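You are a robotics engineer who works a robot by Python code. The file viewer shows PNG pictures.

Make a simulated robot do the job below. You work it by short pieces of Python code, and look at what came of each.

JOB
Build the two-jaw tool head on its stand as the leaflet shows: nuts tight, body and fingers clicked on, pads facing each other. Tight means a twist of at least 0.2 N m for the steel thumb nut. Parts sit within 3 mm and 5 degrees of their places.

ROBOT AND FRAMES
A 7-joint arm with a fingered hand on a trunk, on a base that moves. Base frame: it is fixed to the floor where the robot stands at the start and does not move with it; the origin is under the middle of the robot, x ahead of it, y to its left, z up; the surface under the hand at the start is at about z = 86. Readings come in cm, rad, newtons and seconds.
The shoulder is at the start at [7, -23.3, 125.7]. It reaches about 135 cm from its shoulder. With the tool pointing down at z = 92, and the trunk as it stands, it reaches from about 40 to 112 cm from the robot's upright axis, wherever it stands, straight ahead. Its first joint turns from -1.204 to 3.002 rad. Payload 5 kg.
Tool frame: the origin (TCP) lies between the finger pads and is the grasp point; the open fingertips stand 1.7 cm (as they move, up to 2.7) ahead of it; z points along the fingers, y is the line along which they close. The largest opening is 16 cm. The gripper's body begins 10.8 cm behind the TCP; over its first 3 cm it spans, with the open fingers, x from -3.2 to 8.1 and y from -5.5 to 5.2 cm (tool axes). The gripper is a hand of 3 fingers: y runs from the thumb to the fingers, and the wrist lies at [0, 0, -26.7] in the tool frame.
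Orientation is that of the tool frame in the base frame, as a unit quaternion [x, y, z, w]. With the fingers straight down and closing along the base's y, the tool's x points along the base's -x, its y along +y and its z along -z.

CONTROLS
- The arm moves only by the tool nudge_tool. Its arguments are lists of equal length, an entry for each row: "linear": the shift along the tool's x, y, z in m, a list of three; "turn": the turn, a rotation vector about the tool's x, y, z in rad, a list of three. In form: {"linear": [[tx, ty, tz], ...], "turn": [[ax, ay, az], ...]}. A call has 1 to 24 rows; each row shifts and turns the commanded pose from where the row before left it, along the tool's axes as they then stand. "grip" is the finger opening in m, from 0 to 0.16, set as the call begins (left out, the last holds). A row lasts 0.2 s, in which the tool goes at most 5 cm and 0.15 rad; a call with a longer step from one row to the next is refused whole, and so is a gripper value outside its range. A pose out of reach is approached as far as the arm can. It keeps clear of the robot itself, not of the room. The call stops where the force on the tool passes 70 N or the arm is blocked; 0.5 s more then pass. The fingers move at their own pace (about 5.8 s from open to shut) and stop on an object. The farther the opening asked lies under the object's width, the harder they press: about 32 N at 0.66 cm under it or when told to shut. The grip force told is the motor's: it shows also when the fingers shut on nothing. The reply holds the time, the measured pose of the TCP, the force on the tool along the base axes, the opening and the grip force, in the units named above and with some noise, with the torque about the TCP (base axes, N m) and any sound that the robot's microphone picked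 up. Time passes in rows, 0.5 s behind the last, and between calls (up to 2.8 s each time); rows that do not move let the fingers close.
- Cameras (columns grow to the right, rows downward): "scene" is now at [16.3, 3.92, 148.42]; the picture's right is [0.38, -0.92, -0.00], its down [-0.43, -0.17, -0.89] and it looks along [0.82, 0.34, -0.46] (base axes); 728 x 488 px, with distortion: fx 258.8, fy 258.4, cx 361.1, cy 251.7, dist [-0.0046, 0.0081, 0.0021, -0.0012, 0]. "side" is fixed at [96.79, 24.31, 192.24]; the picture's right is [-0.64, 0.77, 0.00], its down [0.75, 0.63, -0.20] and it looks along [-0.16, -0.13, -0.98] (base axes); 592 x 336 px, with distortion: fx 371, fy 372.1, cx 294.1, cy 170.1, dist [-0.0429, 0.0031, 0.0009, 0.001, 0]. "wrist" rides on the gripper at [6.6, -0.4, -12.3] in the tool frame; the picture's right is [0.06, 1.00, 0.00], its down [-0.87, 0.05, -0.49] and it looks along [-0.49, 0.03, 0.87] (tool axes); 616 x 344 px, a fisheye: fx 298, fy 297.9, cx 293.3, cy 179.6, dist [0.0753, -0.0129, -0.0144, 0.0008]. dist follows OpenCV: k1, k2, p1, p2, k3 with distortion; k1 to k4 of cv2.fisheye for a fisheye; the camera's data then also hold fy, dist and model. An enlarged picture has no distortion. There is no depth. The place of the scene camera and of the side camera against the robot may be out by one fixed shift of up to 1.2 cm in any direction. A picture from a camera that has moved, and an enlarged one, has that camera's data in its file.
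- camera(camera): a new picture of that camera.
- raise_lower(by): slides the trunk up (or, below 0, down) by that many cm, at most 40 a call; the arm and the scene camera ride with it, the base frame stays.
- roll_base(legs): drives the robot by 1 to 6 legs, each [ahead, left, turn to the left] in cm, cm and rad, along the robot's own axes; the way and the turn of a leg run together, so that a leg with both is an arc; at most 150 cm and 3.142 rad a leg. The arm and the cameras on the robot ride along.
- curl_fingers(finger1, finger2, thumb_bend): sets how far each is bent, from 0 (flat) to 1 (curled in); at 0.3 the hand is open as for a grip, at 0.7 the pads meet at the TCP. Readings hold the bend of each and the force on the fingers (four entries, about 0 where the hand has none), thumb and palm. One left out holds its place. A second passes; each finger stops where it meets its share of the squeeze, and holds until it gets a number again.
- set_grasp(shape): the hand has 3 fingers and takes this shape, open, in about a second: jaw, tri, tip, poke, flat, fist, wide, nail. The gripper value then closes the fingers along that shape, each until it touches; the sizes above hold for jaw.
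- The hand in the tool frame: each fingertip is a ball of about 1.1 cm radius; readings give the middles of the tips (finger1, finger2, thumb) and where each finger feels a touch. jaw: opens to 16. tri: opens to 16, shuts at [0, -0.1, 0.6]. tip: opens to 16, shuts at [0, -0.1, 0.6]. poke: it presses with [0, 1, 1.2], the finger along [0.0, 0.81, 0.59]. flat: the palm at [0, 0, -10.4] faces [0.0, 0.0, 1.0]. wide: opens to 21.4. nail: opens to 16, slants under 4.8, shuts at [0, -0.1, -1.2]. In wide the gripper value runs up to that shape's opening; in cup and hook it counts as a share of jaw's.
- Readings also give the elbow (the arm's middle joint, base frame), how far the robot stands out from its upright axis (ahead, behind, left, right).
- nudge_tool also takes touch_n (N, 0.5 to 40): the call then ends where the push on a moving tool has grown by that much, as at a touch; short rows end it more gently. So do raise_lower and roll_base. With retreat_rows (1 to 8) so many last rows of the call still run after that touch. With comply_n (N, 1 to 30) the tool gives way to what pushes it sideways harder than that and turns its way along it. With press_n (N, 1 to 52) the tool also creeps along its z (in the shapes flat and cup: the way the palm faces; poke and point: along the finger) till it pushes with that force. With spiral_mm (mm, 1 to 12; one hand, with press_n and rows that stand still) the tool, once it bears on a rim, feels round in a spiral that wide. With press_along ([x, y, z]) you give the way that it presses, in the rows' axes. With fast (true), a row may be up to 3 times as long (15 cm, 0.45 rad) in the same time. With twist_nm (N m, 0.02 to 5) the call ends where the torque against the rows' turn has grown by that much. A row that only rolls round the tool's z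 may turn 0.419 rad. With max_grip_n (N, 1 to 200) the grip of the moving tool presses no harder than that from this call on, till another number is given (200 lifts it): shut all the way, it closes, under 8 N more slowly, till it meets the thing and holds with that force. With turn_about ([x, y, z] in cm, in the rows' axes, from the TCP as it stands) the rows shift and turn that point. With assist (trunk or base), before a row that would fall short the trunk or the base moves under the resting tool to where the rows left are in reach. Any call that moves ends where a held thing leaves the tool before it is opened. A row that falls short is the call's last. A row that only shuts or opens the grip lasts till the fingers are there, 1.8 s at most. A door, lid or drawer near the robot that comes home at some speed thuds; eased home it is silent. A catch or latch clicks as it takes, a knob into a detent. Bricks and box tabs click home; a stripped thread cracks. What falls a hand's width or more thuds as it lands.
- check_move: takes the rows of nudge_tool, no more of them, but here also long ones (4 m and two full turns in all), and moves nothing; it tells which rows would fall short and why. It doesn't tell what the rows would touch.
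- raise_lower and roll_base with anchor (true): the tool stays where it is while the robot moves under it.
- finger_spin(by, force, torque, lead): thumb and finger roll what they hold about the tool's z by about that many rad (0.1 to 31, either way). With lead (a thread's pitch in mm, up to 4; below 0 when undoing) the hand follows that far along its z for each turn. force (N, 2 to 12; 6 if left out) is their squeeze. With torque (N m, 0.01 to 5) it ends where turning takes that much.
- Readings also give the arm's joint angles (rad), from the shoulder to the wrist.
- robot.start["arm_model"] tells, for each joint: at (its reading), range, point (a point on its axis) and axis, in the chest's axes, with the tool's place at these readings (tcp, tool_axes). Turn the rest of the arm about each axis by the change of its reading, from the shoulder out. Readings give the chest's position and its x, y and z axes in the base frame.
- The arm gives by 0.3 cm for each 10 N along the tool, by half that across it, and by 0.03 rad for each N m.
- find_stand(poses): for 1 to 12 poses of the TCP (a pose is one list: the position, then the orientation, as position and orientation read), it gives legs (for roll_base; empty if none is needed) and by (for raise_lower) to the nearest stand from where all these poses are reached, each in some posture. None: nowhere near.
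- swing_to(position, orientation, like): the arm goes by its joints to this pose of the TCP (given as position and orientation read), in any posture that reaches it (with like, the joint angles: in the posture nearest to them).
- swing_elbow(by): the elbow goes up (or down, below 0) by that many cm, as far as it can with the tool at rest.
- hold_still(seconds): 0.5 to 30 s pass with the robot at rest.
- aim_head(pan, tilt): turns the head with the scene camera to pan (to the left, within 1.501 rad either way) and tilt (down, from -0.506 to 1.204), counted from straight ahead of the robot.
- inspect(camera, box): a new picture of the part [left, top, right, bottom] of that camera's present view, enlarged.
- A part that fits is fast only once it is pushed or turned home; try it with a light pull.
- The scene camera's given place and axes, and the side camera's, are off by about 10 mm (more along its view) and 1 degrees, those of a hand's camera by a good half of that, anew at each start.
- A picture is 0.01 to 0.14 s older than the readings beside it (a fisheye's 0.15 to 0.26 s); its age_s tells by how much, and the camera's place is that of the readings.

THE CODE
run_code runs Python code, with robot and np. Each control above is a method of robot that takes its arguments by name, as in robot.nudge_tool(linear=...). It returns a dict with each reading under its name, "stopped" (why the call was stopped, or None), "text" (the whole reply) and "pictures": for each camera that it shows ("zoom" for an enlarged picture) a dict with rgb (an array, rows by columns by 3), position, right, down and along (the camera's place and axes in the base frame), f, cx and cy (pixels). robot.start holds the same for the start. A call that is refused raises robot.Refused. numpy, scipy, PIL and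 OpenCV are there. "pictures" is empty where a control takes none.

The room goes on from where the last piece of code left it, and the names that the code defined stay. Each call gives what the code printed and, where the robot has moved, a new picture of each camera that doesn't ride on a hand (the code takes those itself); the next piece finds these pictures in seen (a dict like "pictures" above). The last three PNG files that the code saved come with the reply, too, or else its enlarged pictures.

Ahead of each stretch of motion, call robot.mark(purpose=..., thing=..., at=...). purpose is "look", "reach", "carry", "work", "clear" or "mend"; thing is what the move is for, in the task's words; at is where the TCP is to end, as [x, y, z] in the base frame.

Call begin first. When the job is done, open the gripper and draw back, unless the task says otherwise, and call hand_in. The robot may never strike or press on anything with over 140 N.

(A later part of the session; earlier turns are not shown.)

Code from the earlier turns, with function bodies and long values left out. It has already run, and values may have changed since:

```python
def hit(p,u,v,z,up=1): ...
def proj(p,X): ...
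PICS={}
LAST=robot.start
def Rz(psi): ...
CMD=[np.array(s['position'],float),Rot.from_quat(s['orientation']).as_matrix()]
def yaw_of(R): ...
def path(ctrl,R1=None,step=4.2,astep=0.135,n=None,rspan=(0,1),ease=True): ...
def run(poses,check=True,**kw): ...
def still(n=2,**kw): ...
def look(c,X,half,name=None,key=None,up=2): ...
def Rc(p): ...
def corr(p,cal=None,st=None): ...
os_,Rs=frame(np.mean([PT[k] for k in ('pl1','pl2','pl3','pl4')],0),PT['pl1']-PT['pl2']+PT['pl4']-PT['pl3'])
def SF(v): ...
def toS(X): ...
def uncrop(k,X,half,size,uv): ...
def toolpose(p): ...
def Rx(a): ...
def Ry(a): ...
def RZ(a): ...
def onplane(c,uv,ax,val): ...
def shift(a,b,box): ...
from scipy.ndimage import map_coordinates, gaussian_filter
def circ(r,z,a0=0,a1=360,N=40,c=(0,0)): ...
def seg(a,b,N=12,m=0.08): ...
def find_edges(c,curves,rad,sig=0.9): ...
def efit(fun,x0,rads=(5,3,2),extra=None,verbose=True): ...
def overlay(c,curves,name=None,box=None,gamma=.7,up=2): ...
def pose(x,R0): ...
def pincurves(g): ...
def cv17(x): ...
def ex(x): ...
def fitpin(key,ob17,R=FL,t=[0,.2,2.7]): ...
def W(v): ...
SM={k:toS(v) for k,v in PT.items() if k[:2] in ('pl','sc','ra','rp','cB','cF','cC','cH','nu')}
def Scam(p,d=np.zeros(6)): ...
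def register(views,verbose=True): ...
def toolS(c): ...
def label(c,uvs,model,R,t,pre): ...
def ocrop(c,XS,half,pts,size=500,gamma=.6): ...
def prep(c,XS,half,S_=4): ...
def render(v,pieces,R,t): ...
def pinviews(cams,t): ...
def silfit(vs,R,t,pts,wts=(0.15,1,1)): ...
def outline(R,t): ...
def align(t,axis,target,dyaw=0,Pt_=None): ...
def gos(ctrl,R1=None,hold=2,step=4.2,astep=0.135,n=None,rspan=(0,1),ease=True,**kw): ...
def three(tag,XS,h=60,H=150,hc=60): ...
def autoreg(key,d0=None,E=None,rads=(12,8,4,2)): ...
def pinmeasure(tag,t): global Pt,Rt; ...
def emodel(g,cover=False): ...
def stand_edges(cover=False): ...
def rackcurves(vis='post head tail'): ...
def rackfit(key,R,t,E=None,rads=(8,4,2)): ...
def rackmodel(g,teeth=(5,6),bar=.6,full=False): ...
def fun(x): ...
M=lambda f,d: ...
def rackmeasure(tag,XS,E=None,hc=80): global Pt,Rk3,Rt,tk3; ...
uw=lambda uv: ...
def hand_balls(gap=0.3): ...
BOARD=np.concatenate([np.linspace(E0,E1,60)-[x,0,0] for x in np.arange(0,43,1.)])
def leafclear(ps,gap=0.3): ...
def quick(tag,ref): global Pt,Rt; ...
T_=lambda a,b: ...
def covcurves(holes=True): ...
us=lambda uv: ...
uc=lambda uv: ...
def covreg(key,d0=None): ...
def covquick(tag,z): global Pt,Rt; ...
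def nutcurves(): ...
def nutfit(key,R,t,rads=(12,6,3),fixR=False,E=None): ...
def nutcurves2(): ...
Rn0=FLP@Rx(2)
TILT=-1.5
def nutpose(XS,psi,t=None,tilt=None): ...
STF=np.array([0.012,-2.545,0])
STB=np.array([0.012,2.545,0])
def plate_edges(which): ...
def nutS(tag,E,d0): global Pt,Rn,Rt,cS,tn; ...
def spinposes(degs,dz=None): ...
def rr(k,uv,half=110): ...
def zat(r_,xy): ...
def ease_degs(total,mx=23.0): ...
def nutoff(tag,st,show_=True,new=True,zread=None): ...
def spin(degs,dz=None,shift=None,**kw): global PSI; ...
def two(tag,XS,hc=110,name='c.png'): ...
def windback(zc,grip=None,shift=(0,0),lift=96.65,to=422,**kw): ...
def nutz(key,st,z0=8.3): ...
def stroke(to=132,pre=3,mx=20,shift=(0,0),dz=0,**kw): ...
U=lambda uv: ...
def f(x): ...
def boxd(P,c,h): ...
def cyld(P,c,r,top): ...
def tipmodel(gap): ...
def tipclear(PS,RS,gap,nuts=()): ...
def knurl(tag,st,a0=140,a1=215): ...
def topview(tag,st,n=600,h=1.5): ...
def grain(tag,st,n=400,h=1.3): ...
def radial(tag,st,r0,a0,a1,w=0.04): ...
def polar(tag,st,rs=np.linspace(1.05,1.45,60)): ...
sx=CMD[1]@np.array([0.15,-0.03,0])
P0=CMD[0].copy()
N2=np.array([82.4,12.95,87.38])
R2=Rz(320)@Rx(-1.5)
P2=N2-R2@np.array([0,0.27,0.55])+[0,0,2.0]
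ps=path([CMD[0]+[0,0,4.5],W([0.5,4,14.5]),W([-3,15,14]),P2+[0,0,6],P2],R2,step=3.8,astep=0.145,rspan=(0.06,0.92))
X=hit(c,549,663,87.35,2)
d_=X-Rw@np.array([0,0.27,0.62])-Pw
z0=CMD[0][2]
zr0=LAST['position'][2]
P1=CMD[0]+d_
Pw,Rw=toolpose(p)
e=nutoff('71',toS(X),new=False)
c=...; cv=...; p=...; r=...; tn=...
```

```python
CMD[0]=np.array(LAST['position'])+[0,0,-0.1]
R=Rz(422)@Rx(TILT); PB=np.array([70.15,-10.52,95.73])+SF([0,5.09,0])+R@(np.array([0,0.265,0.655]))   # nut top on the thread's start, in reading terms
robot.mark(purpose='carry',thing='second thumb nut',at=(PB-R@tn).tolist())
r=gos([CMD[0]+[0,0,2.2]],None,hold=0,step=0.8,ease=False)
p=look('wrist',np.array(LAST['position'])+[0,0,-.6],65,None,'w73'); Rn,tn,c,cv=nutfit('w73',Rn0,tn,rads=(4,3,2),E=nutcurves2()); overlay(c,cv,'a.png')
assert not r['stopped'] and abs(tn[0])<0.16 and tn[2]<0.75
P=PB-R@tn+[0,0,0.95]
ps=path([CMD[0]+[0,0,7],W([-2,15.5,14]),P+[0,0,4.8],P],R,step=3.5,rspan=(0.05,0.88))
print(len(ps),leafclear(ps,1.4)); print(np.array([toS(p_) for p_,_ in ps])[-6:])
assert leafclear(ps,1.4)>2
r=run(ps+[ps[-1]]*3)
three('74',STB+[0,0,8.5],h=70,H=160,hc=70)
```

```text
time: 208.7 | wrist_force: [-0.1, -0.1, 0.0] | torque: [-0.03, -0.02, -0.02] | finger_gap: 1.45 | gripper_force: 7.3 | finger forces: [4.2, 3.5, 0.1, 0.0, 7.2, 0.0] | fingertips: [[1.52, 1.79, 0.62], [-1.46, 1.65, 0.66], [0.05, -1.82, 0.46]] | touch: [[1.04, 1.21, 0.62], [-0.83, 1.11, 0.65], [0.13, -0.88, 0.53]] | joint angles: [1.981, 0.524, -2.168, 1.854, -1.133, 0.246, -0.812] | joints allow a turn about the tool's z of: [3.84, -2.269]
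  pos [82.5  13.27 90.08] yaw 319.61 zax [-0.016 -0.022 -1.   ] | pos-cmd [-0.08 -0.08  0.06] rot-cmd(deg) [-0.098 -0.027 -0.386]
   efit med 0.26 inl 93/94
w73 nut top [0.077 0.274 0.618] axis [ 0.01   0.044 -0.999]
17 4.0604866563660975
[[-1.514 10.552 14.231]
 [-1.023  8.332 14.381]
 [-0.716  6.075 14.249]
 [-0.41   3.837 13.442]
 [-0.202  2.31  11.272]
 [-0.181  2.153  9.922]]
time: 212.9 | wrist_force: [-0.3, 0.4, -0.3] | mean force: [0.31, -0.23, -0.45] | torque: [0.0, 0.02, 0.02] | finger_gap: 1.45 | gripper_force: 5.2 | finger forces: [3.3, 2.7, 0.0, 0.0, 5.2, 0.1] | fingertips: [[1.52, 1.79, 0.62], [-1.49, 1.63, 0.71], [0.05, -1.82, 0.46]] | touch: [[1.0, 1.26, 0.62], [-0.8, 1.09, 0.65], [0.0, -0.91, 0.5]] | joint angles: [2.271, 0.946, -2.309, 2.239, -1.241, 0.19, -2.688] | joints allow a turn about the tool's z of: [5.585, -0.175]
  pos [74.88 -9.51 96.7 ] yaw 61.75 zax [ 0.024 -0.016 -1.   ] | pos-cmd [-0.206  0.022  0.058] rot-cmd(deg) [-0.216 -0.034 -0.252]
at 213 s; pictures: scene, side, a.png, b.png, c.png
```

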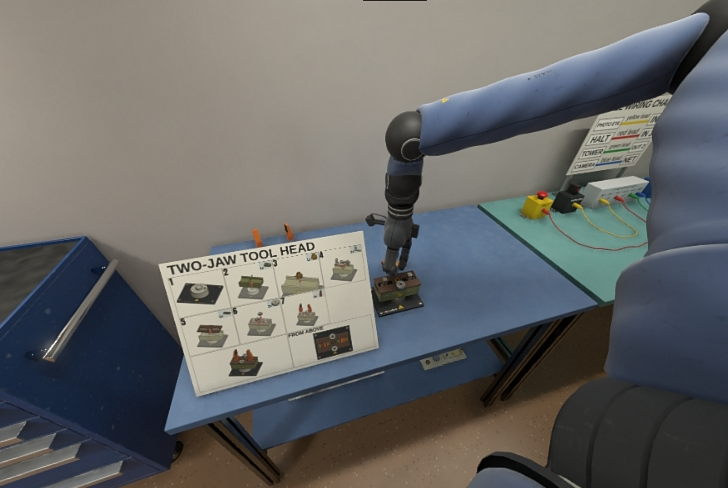

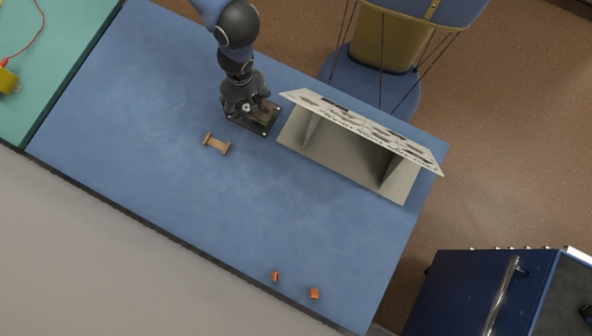

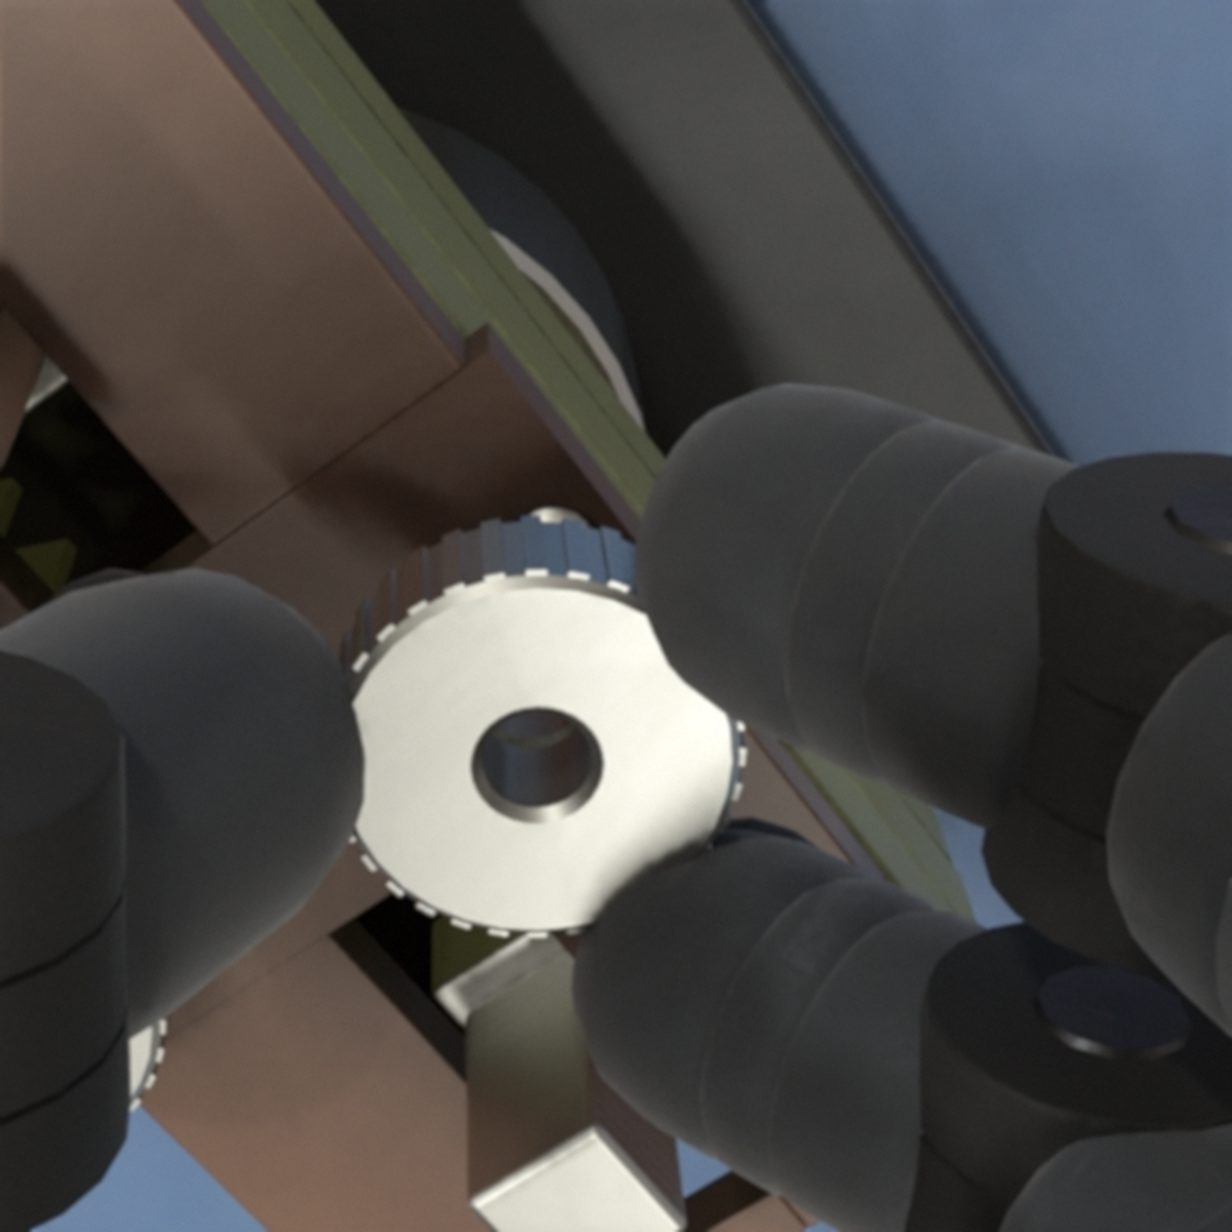

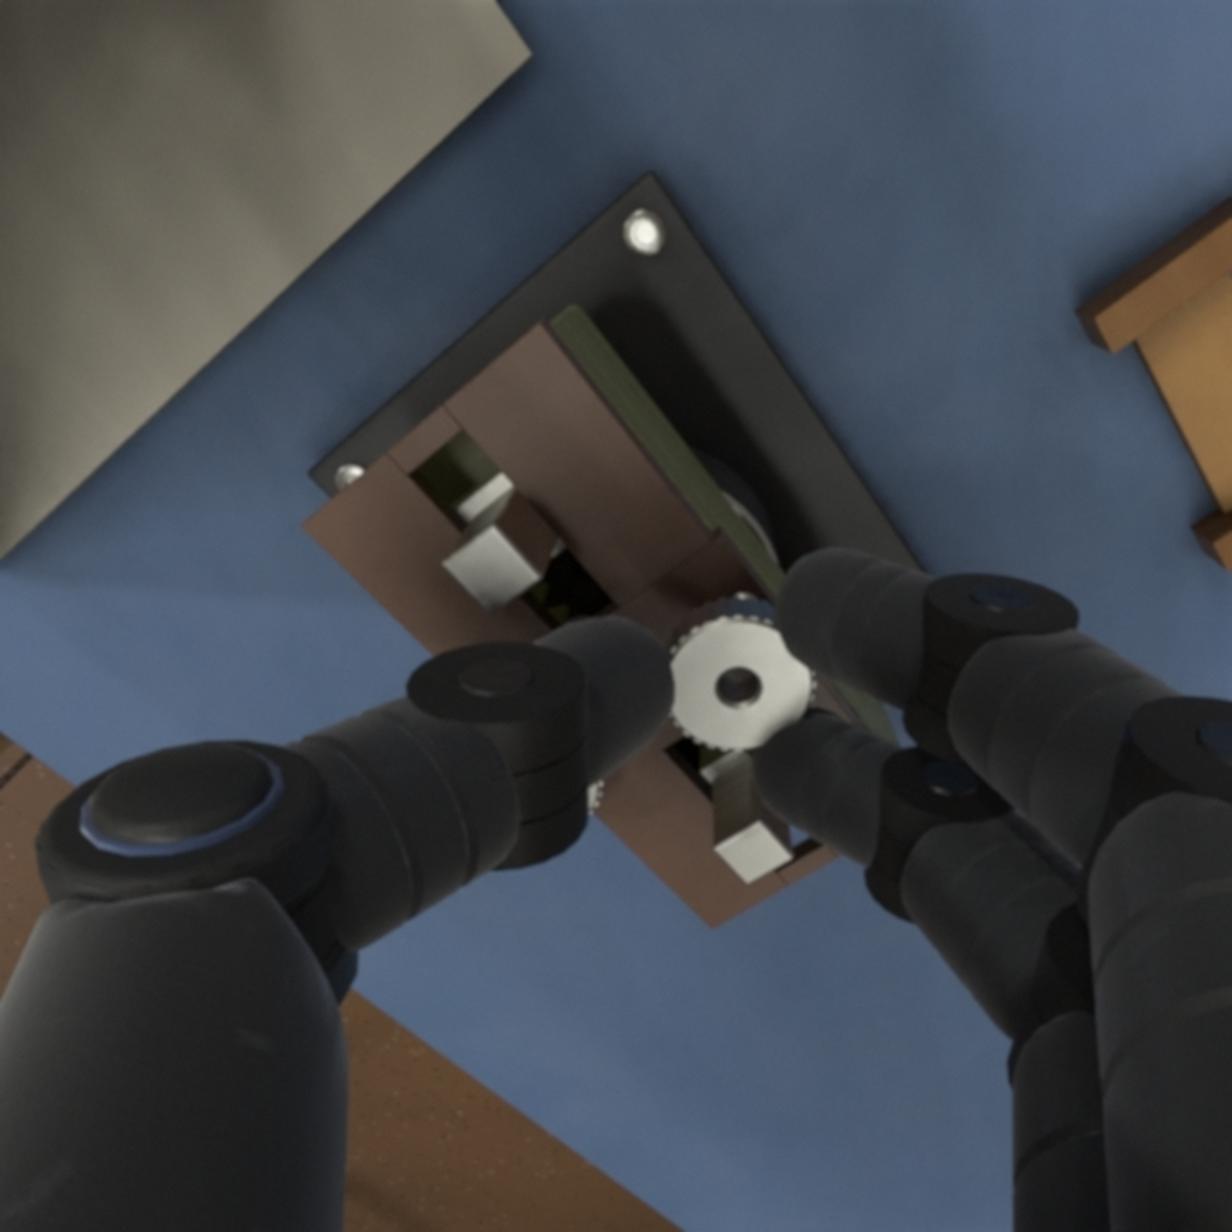

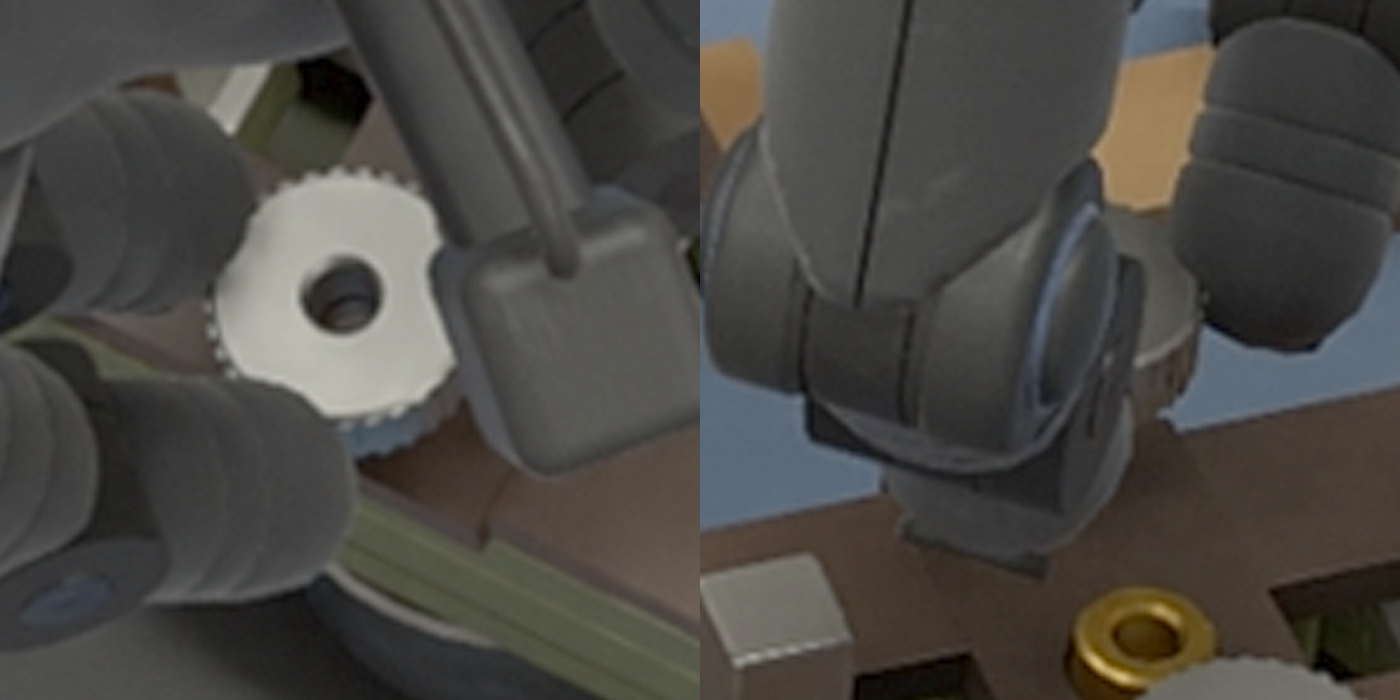

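```python
Rn,tn,c,cv=nutfit('w74',Rn0,tn,rads=(4,3,2),E=nutcurves2())
ztop=8.40+(LAST['position'][2]-tn[2])-(95.73-0.655); print('ztop',ztop)
b=onplane(Scam(PICS['s53']),uncrop('s53',W(STF+[0,0,8.5]),70,700,(347,351)),2,8.40)-STF; print('side bias',b)
print('side cam: nut',onplane(Scam(PICS['s74']),uncrop('s74',W(STB+[0,0,8.5]),70,700,(342,296)),2,ztop)-STB-b)
d=register({'w74b':dict(pl2=(308,472),pl3=(651,171),sc3=(644,233))})
cS=Scam(PICS['w74'],d); Pt,Rt=toolS(cS); top=Pt+Rt@tn; ax=Rt@Rn[:,2]; print('top',top-STB,'axis',ax,'bottom',top-1.3*ax-STB)
print('stud foot',onplane(cS,(553,508),2,6.6)-0.29*Rt[:,0]-STB)
```

```text
efit med 0.16 inl 92/94
w74 nut top [0.069 0.258 0.637] axis [-0.009  0.039 -0.999]
ztop 9.387778711655187
side bias [ 0.043 -0.01   8.4  ]
side cam: nut [ 0.014 -0.168  0.988]
   reg ['w74b'] [-0.099  0.008  0.149] [-0.017  0.026  0.013] rms 0.24
top [ 0.017 -0.25   9.528] axis [0.012 0.004 1.   ] bottom [ 0.002 -0.256  8.228]
stud foot [-0.008 -0.012  6.601]
at 213 s; pictures: none, as the robot has not moved
```

```python
def sidenut(tag,st,z):
    look('side',W([0,0,6]),49,None,'s'+tag); return sidefit('s'+tag,st,z)
def sidefit(key,st,z):
    c=Scam(PICS[key]); g=gaussian_filter(np.asarray(c['rgb']).astype(float).mean(2),0.7); best=None
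    for dx in np.arange(-0.4,0.41,0.015):
        for dy in np.arange(-0.4,0.41,0.015):
            f=lambda r_:map_coordinates(g,proj(c,circ(r_,z,0,360,36,c=(st[0]+dx,st[1]+dy)))[:,::-1].T,order=1).mean()
            s=f(0.47)+f(0.55)-f(0.33)-f(0.25)
            if best is None or s>best[0]: best=(s,dx,dy)
    return np.array(best[1:])
SB=sidefit('s53',STF,8.40); print(SB,sidefit('s74',STB,ztop)-SB)
P=CMD[0]+SF([-0.01,0.18,-0.42])
r=gos([P],None,hold=2,step=0.22,ease=False)
ztop=8.40+(LAST['position'][2]-tn[2])-(95.73-0.655); o=sidenut('75',STB,ztop)-SB; print('off',o,ztop)
three('75',STB+[0,0,8.5],h=70,H=160,hc=70)
```

```text
[0.02  0.005] [ 0.03 -0.18]
time: 213.9 | wrist_force: [0.1, -0.1, 0.0] | mean force: [0.06, -0.04, -0.49] | torque: [-0.02, -0.03, -0.02] | finger_gap: 1.45 | gripper_force: 5.5 | finger forces: [3.2, 2.8, 0.1, 0.0, 5.2, 0.1] | fingertips: [[1.52, 1.79, 0.62], [-1.49, 1.63, 0.71], [0.05, -1.82, 0.46]] | touch: [[1.01, 1.16, 0.54], [-0.8, 1.07, 0.55], [0.02, -0.92, 0.5]] | joint angles: [2.264, 0.946, -2.309, 2.234, -1.237, 0.185, -2.691] | joints allow a turn about the tool's z of: [5.585, -0.175]
  pos [75.05 -9.55 96.29] yaw 61.75 zax [ 0.024 -0.016 -1.   ] | pos-cmd [-0.21  -0.065  0.068] rot-cmd(deg) [-0.216 -0.034 -0.252]
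off [0.12  0.075] 8.97777871165519
at 214 s; pictures: scene, side, a.png, b.png, c.png
```

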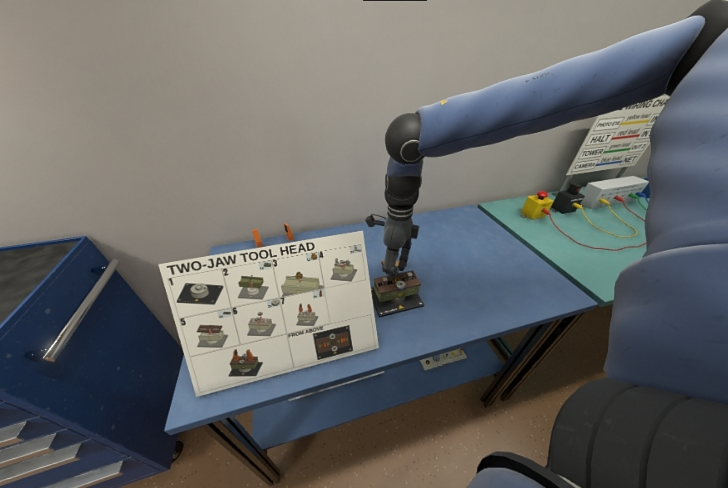

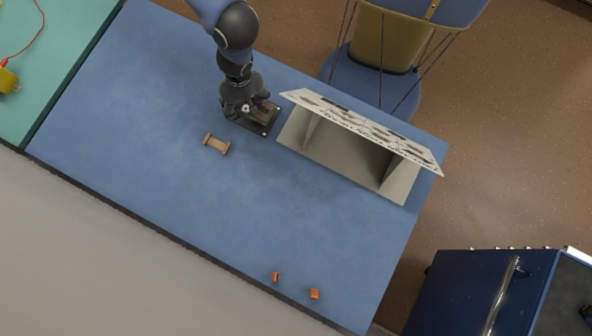

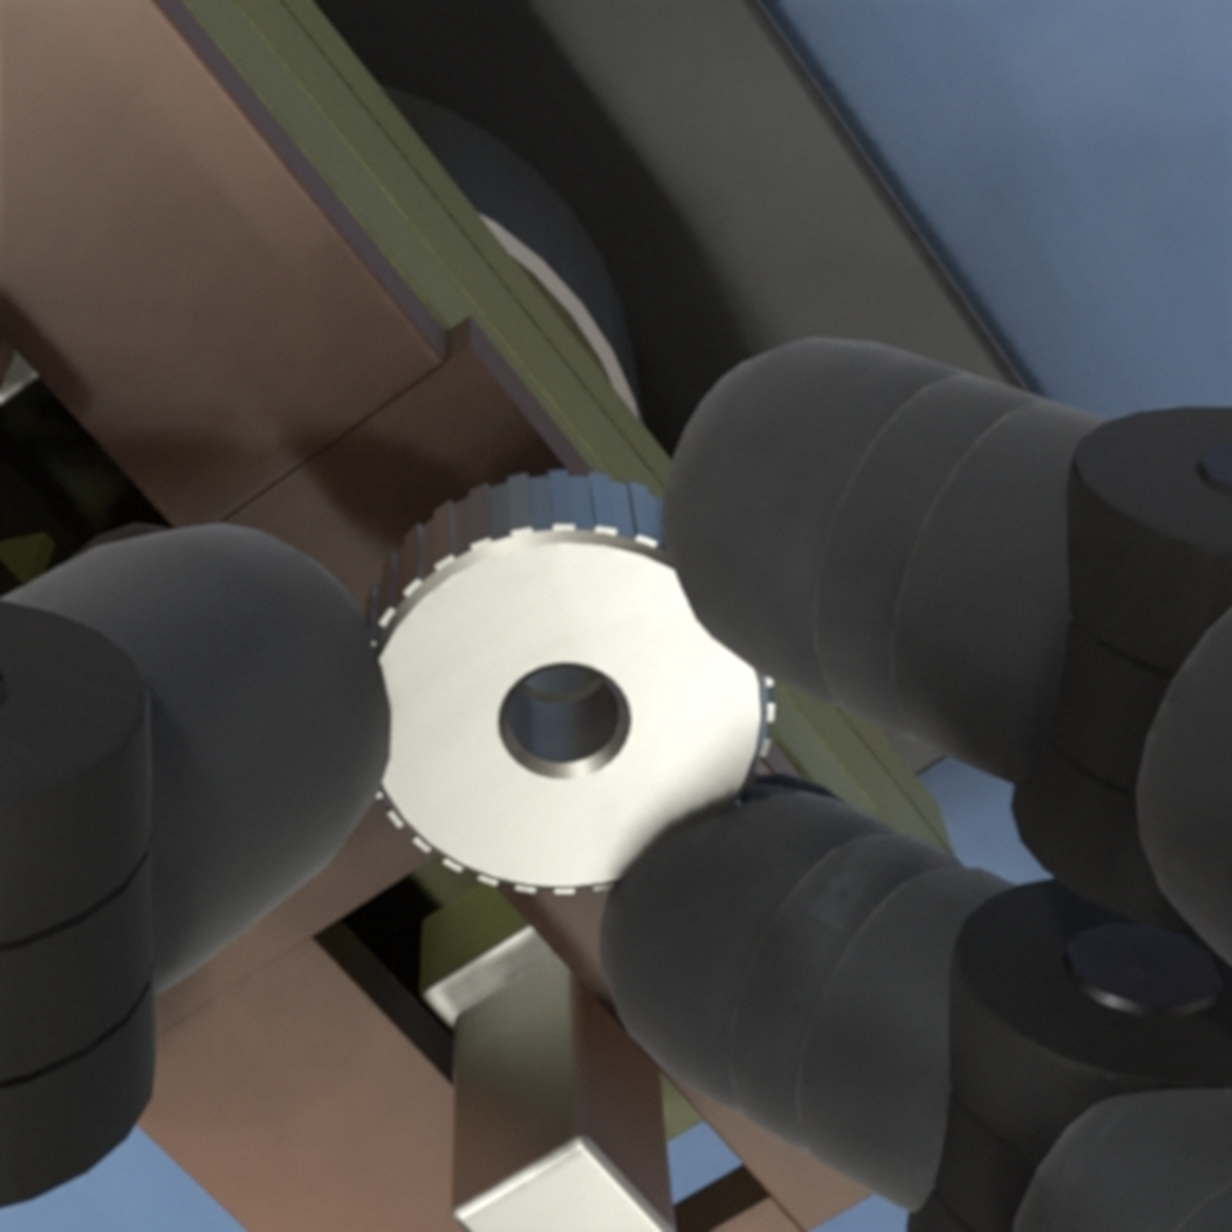

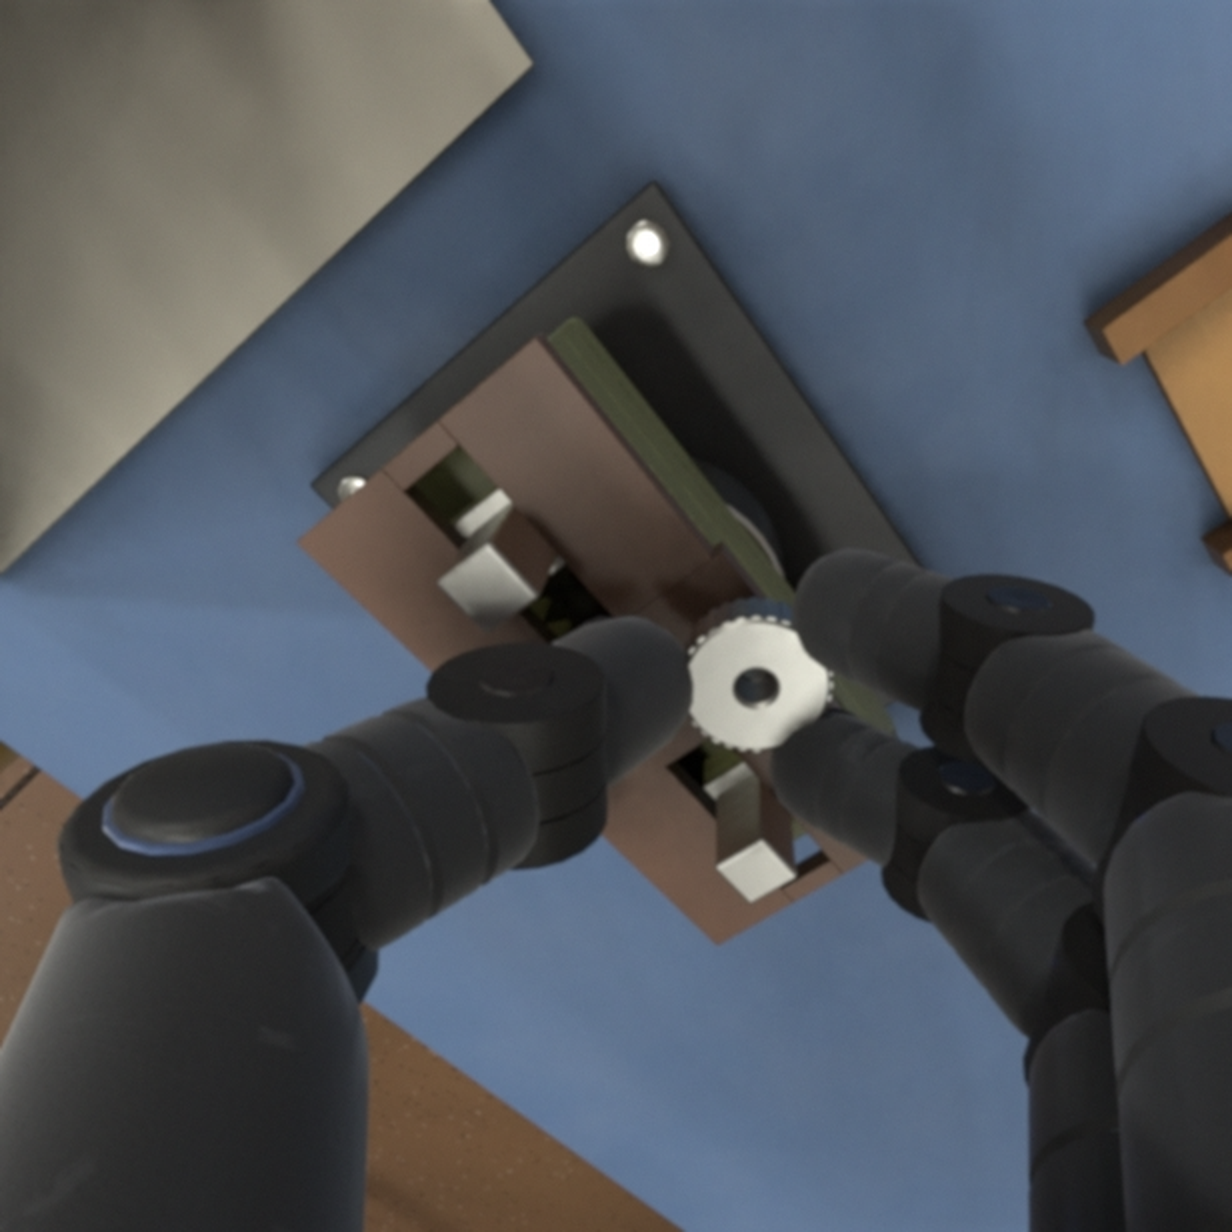

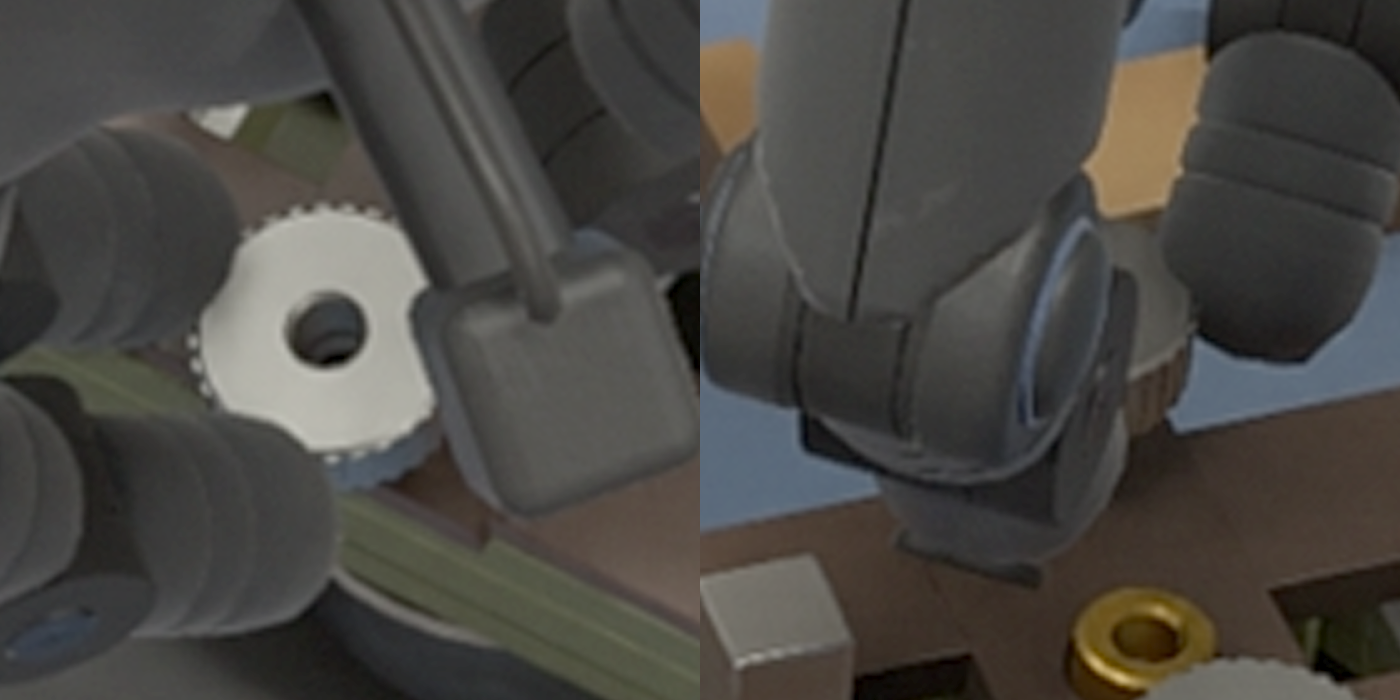

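```python
d=register({'w75b':dict(pl2=(311,486),pl3=(654,180),sc3=(647,243))})
cS=Scam(PICS['w75'],d); Pt,Rt=toolS(cS); top=Pt+Rt@tn; print('wrist',top-STB)
o2=0.5*(o+(top-STB)[:2]); print(o2)
z0=CMD[0][2]; zr0=LAST['position'][2]
P=CMD[0]+SF([-o2[0]-0.0,-o2[1]-0.03,0])
r=run([(P+[0,0,-h],CMD[1]) for h in (0.03,0.06,0.14,0.22,0.3,0.4,0.5,0.58,0.66,0.74)],touch_n=2)
if r['stopped']: CMD[0][2]=z0+(LAST['position'][2]-zr0)
three('76',STB+[0,0,8.5],h=70,H=160,hc=70)
Rn,tn,c,cv=nutfit('w76',Rn0,tn,rads=(4,3,2),E=nutcurves2())
ztop=8.40+(LAST['position'][2]-tn[2])-(95.73-0.655); print('off',sidefit('s76',STB,ztop)-SB,ztop)
```

```text
reg ['w75b'] [-0.059  0.086 -0.007] [ 0.018  0.016 -0.101] rms 0.40
wrist [0.078 0.049 9.066]
[0.099 0.062]
time: 216.3 | wrist_force: [-0.6, -2.0, -1.3] | torque: [-0.01, 0.01, -0.01] | finger_gap: 1.43 | gripper_force: 7.8 | finger forces: [3.5, 4.2, 0.0, 0.0, 6.5, 0.0] | fingertips: [[1.52, 1.79, 0.62], [-1.49, 1.63, 0.71], [0.05, -1.82, 0.46]] | touch: [[1.01, 1.08, 0.58], [-0.78, 1.18, 0.59], [0.02, -0.88, 0.5]] | joint angles: [2.251, 0.944, -2.309, 2.234, -1.232, 0.173, -2.688] | joints allow a turn about the tool's z of: [5.585, -0.175] | stopped in row 9: the force on the tool changed by as much as was asked; the commanded pose now lies on the row's line, as far along as the tool got
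  pos [75.06 -9.45 95.68] yaw 61.75 zax [ 0.024 -0.016 -1.   ] | pos-cmd [-0.09  -0.043  0.198] rot-cmd(deg) [-0.216 -0.034 -0.252]
   efit med 0.21 inl 92/94
w76 nut top [0.05  0.261 0.62 ] axis [-0.005  0.026 -1.   ]
off [0.    0.015] 8.385347082198194
at 216 s; pictures: scene, side, a.png, b.png, c.png
```

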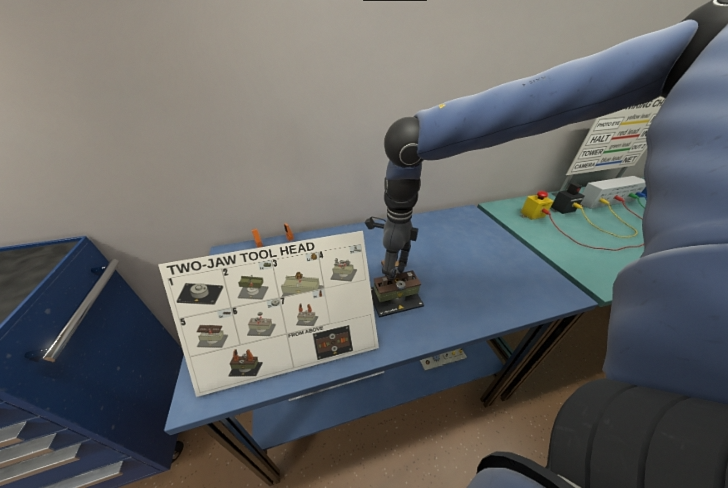

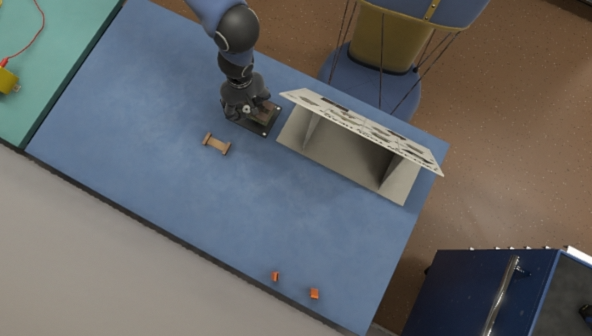

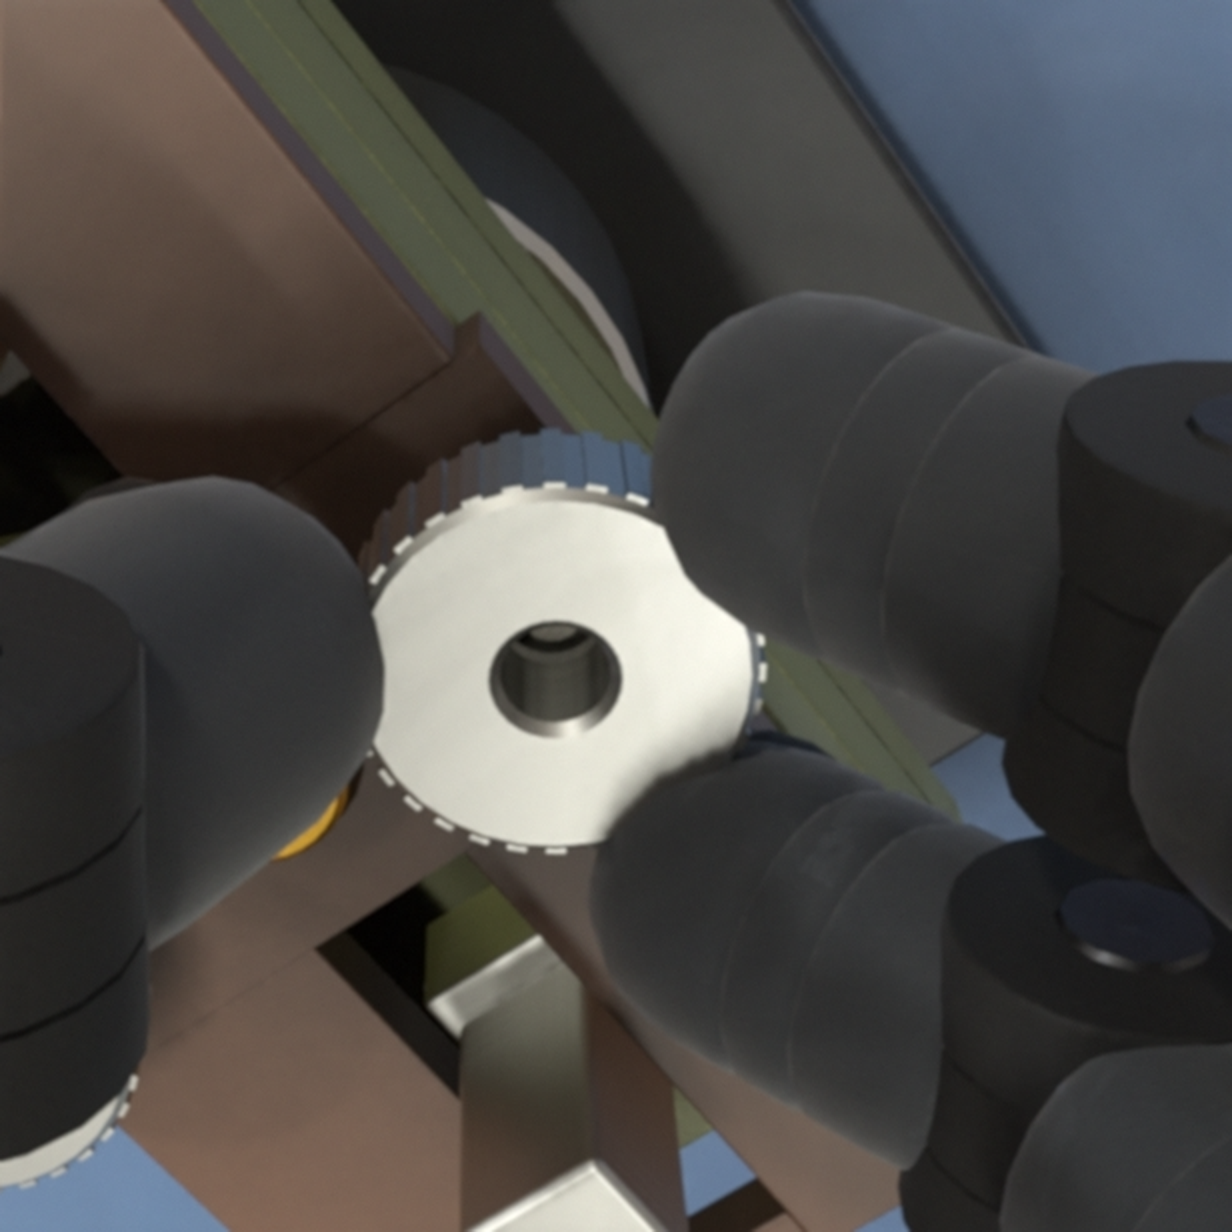

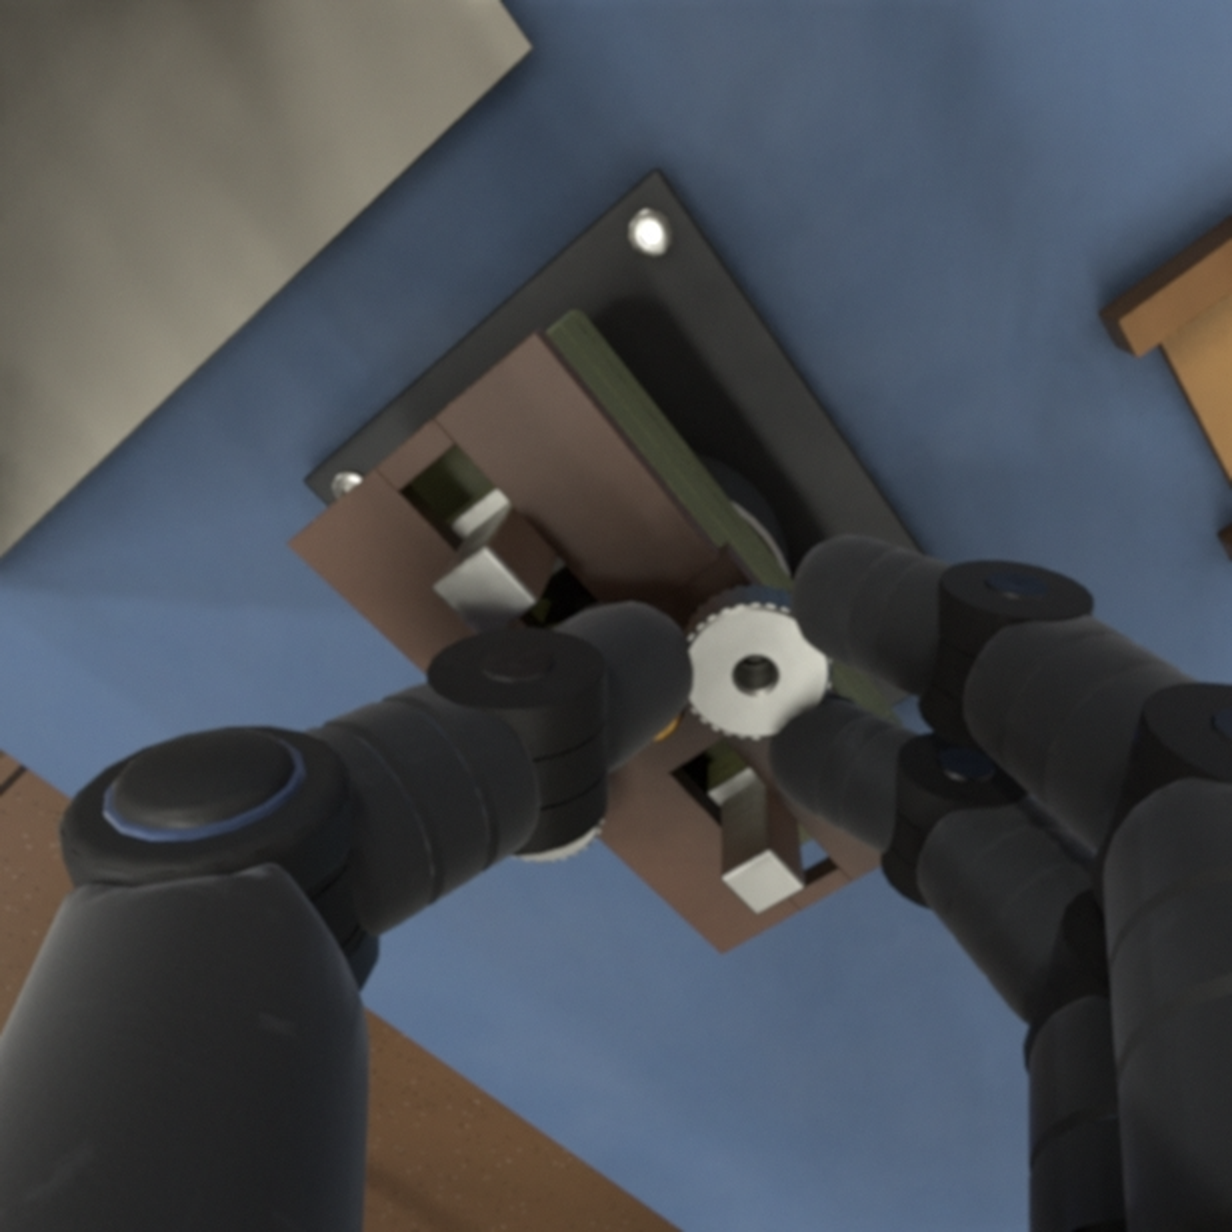

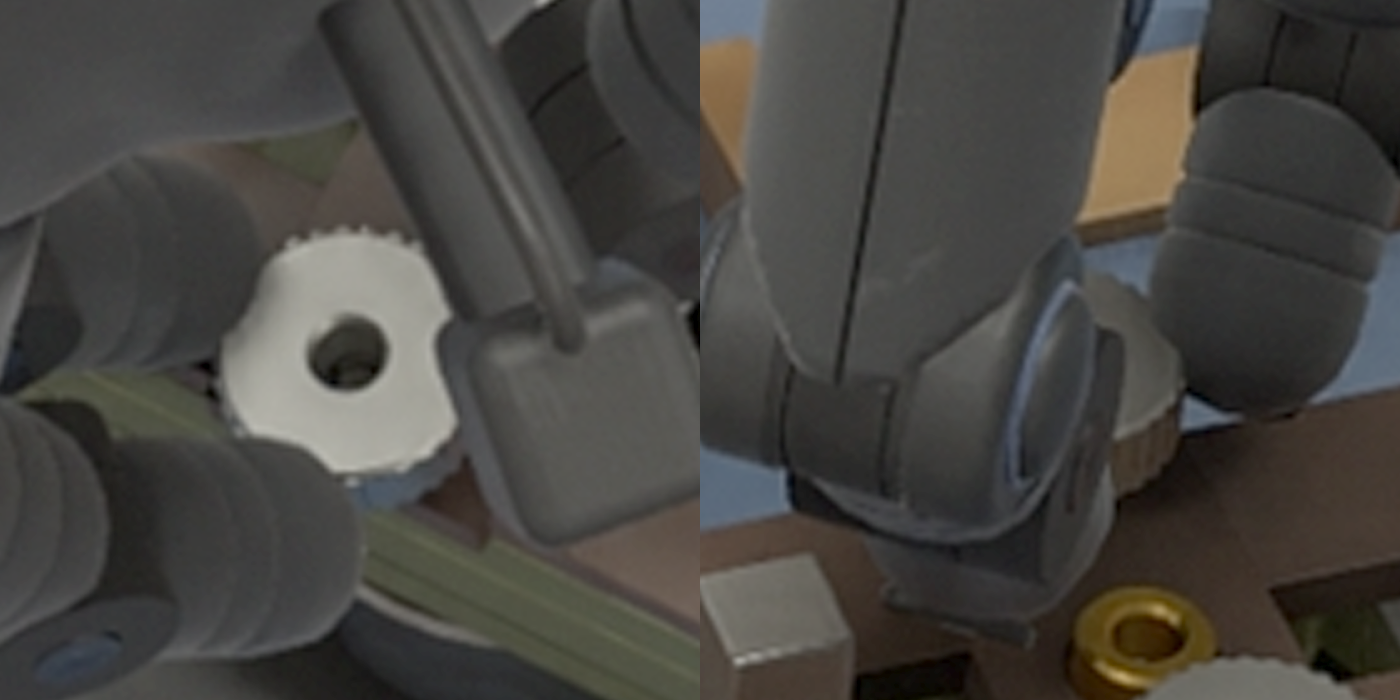

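```python
robot.mark(purpose='work',thing='second thumb nut',at=W(STB+[0,0,9.0]).tolist())
PSI=422; TN=np.array([0.03,0.265,0.655]); ZN=95.04
z0=CMD[0][2]; zr0=LAST['position'][2]
r=spin(-np.array([0,6,14,22,30,38,44.]),press_n=3,twist_nm=0.13)
e=nutoff('77',STB); two('77',STB+[0,0,8.5]); knurl('76',STB); knurl('77',STB)
```

```text
time: 218.1 | wrist_force: [-1.8, -1.4, 3.0] | torque: [-0.03, -0.01, 0.01] | finger_gap: 1.42 | gripper_force: 7.8 | finger forces: [4.6, 4.8, 0.1, 0.0, 6.4, 0.1] | fingertips: [[1.52, 1.79, 0.62], [-1.49, 1.63, 0.71], [0.05, -1.82, 0.46]] | touch: [[1.01, 1.24, 0.61], [-0.9, 1.09, 0.62], [-0.08, -0.85, 0.54]] | joint angles: [2.201, 0.949, -2.248, 2.217, -1.278, 0.182, -1.93] | joints allow a turn about the tool's z of: [4.887, -1.047]
  pos [75.16 -9.26 95.6 ] yaw 17.72 zax [ 0.01  -0.027 -1.   ] | pos-cmd [-0.138 -0.006 -0.012] rot-cmd(deg) [-0.103 -0.13  -0.28 ]
   nut in tool [0.127 0.214 0.566] against grip point (S axes) [-0.063  0.091  0.087]
   nut in tool [0.033 0.261 0.647] against grip point (S axes) [-0.005 -0.001  0.008]
76 yaw 61.6 phase 9.5 deg amp 54.0
   nut in tool [0.127 0.214 0.566] against grip point (S axes) [-0.063  0.091  0.087]
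77 yaw 17.7 phase 6.0 deg amp 3.3
at 218 s; pictures: scene, side, a.png, c.png
```

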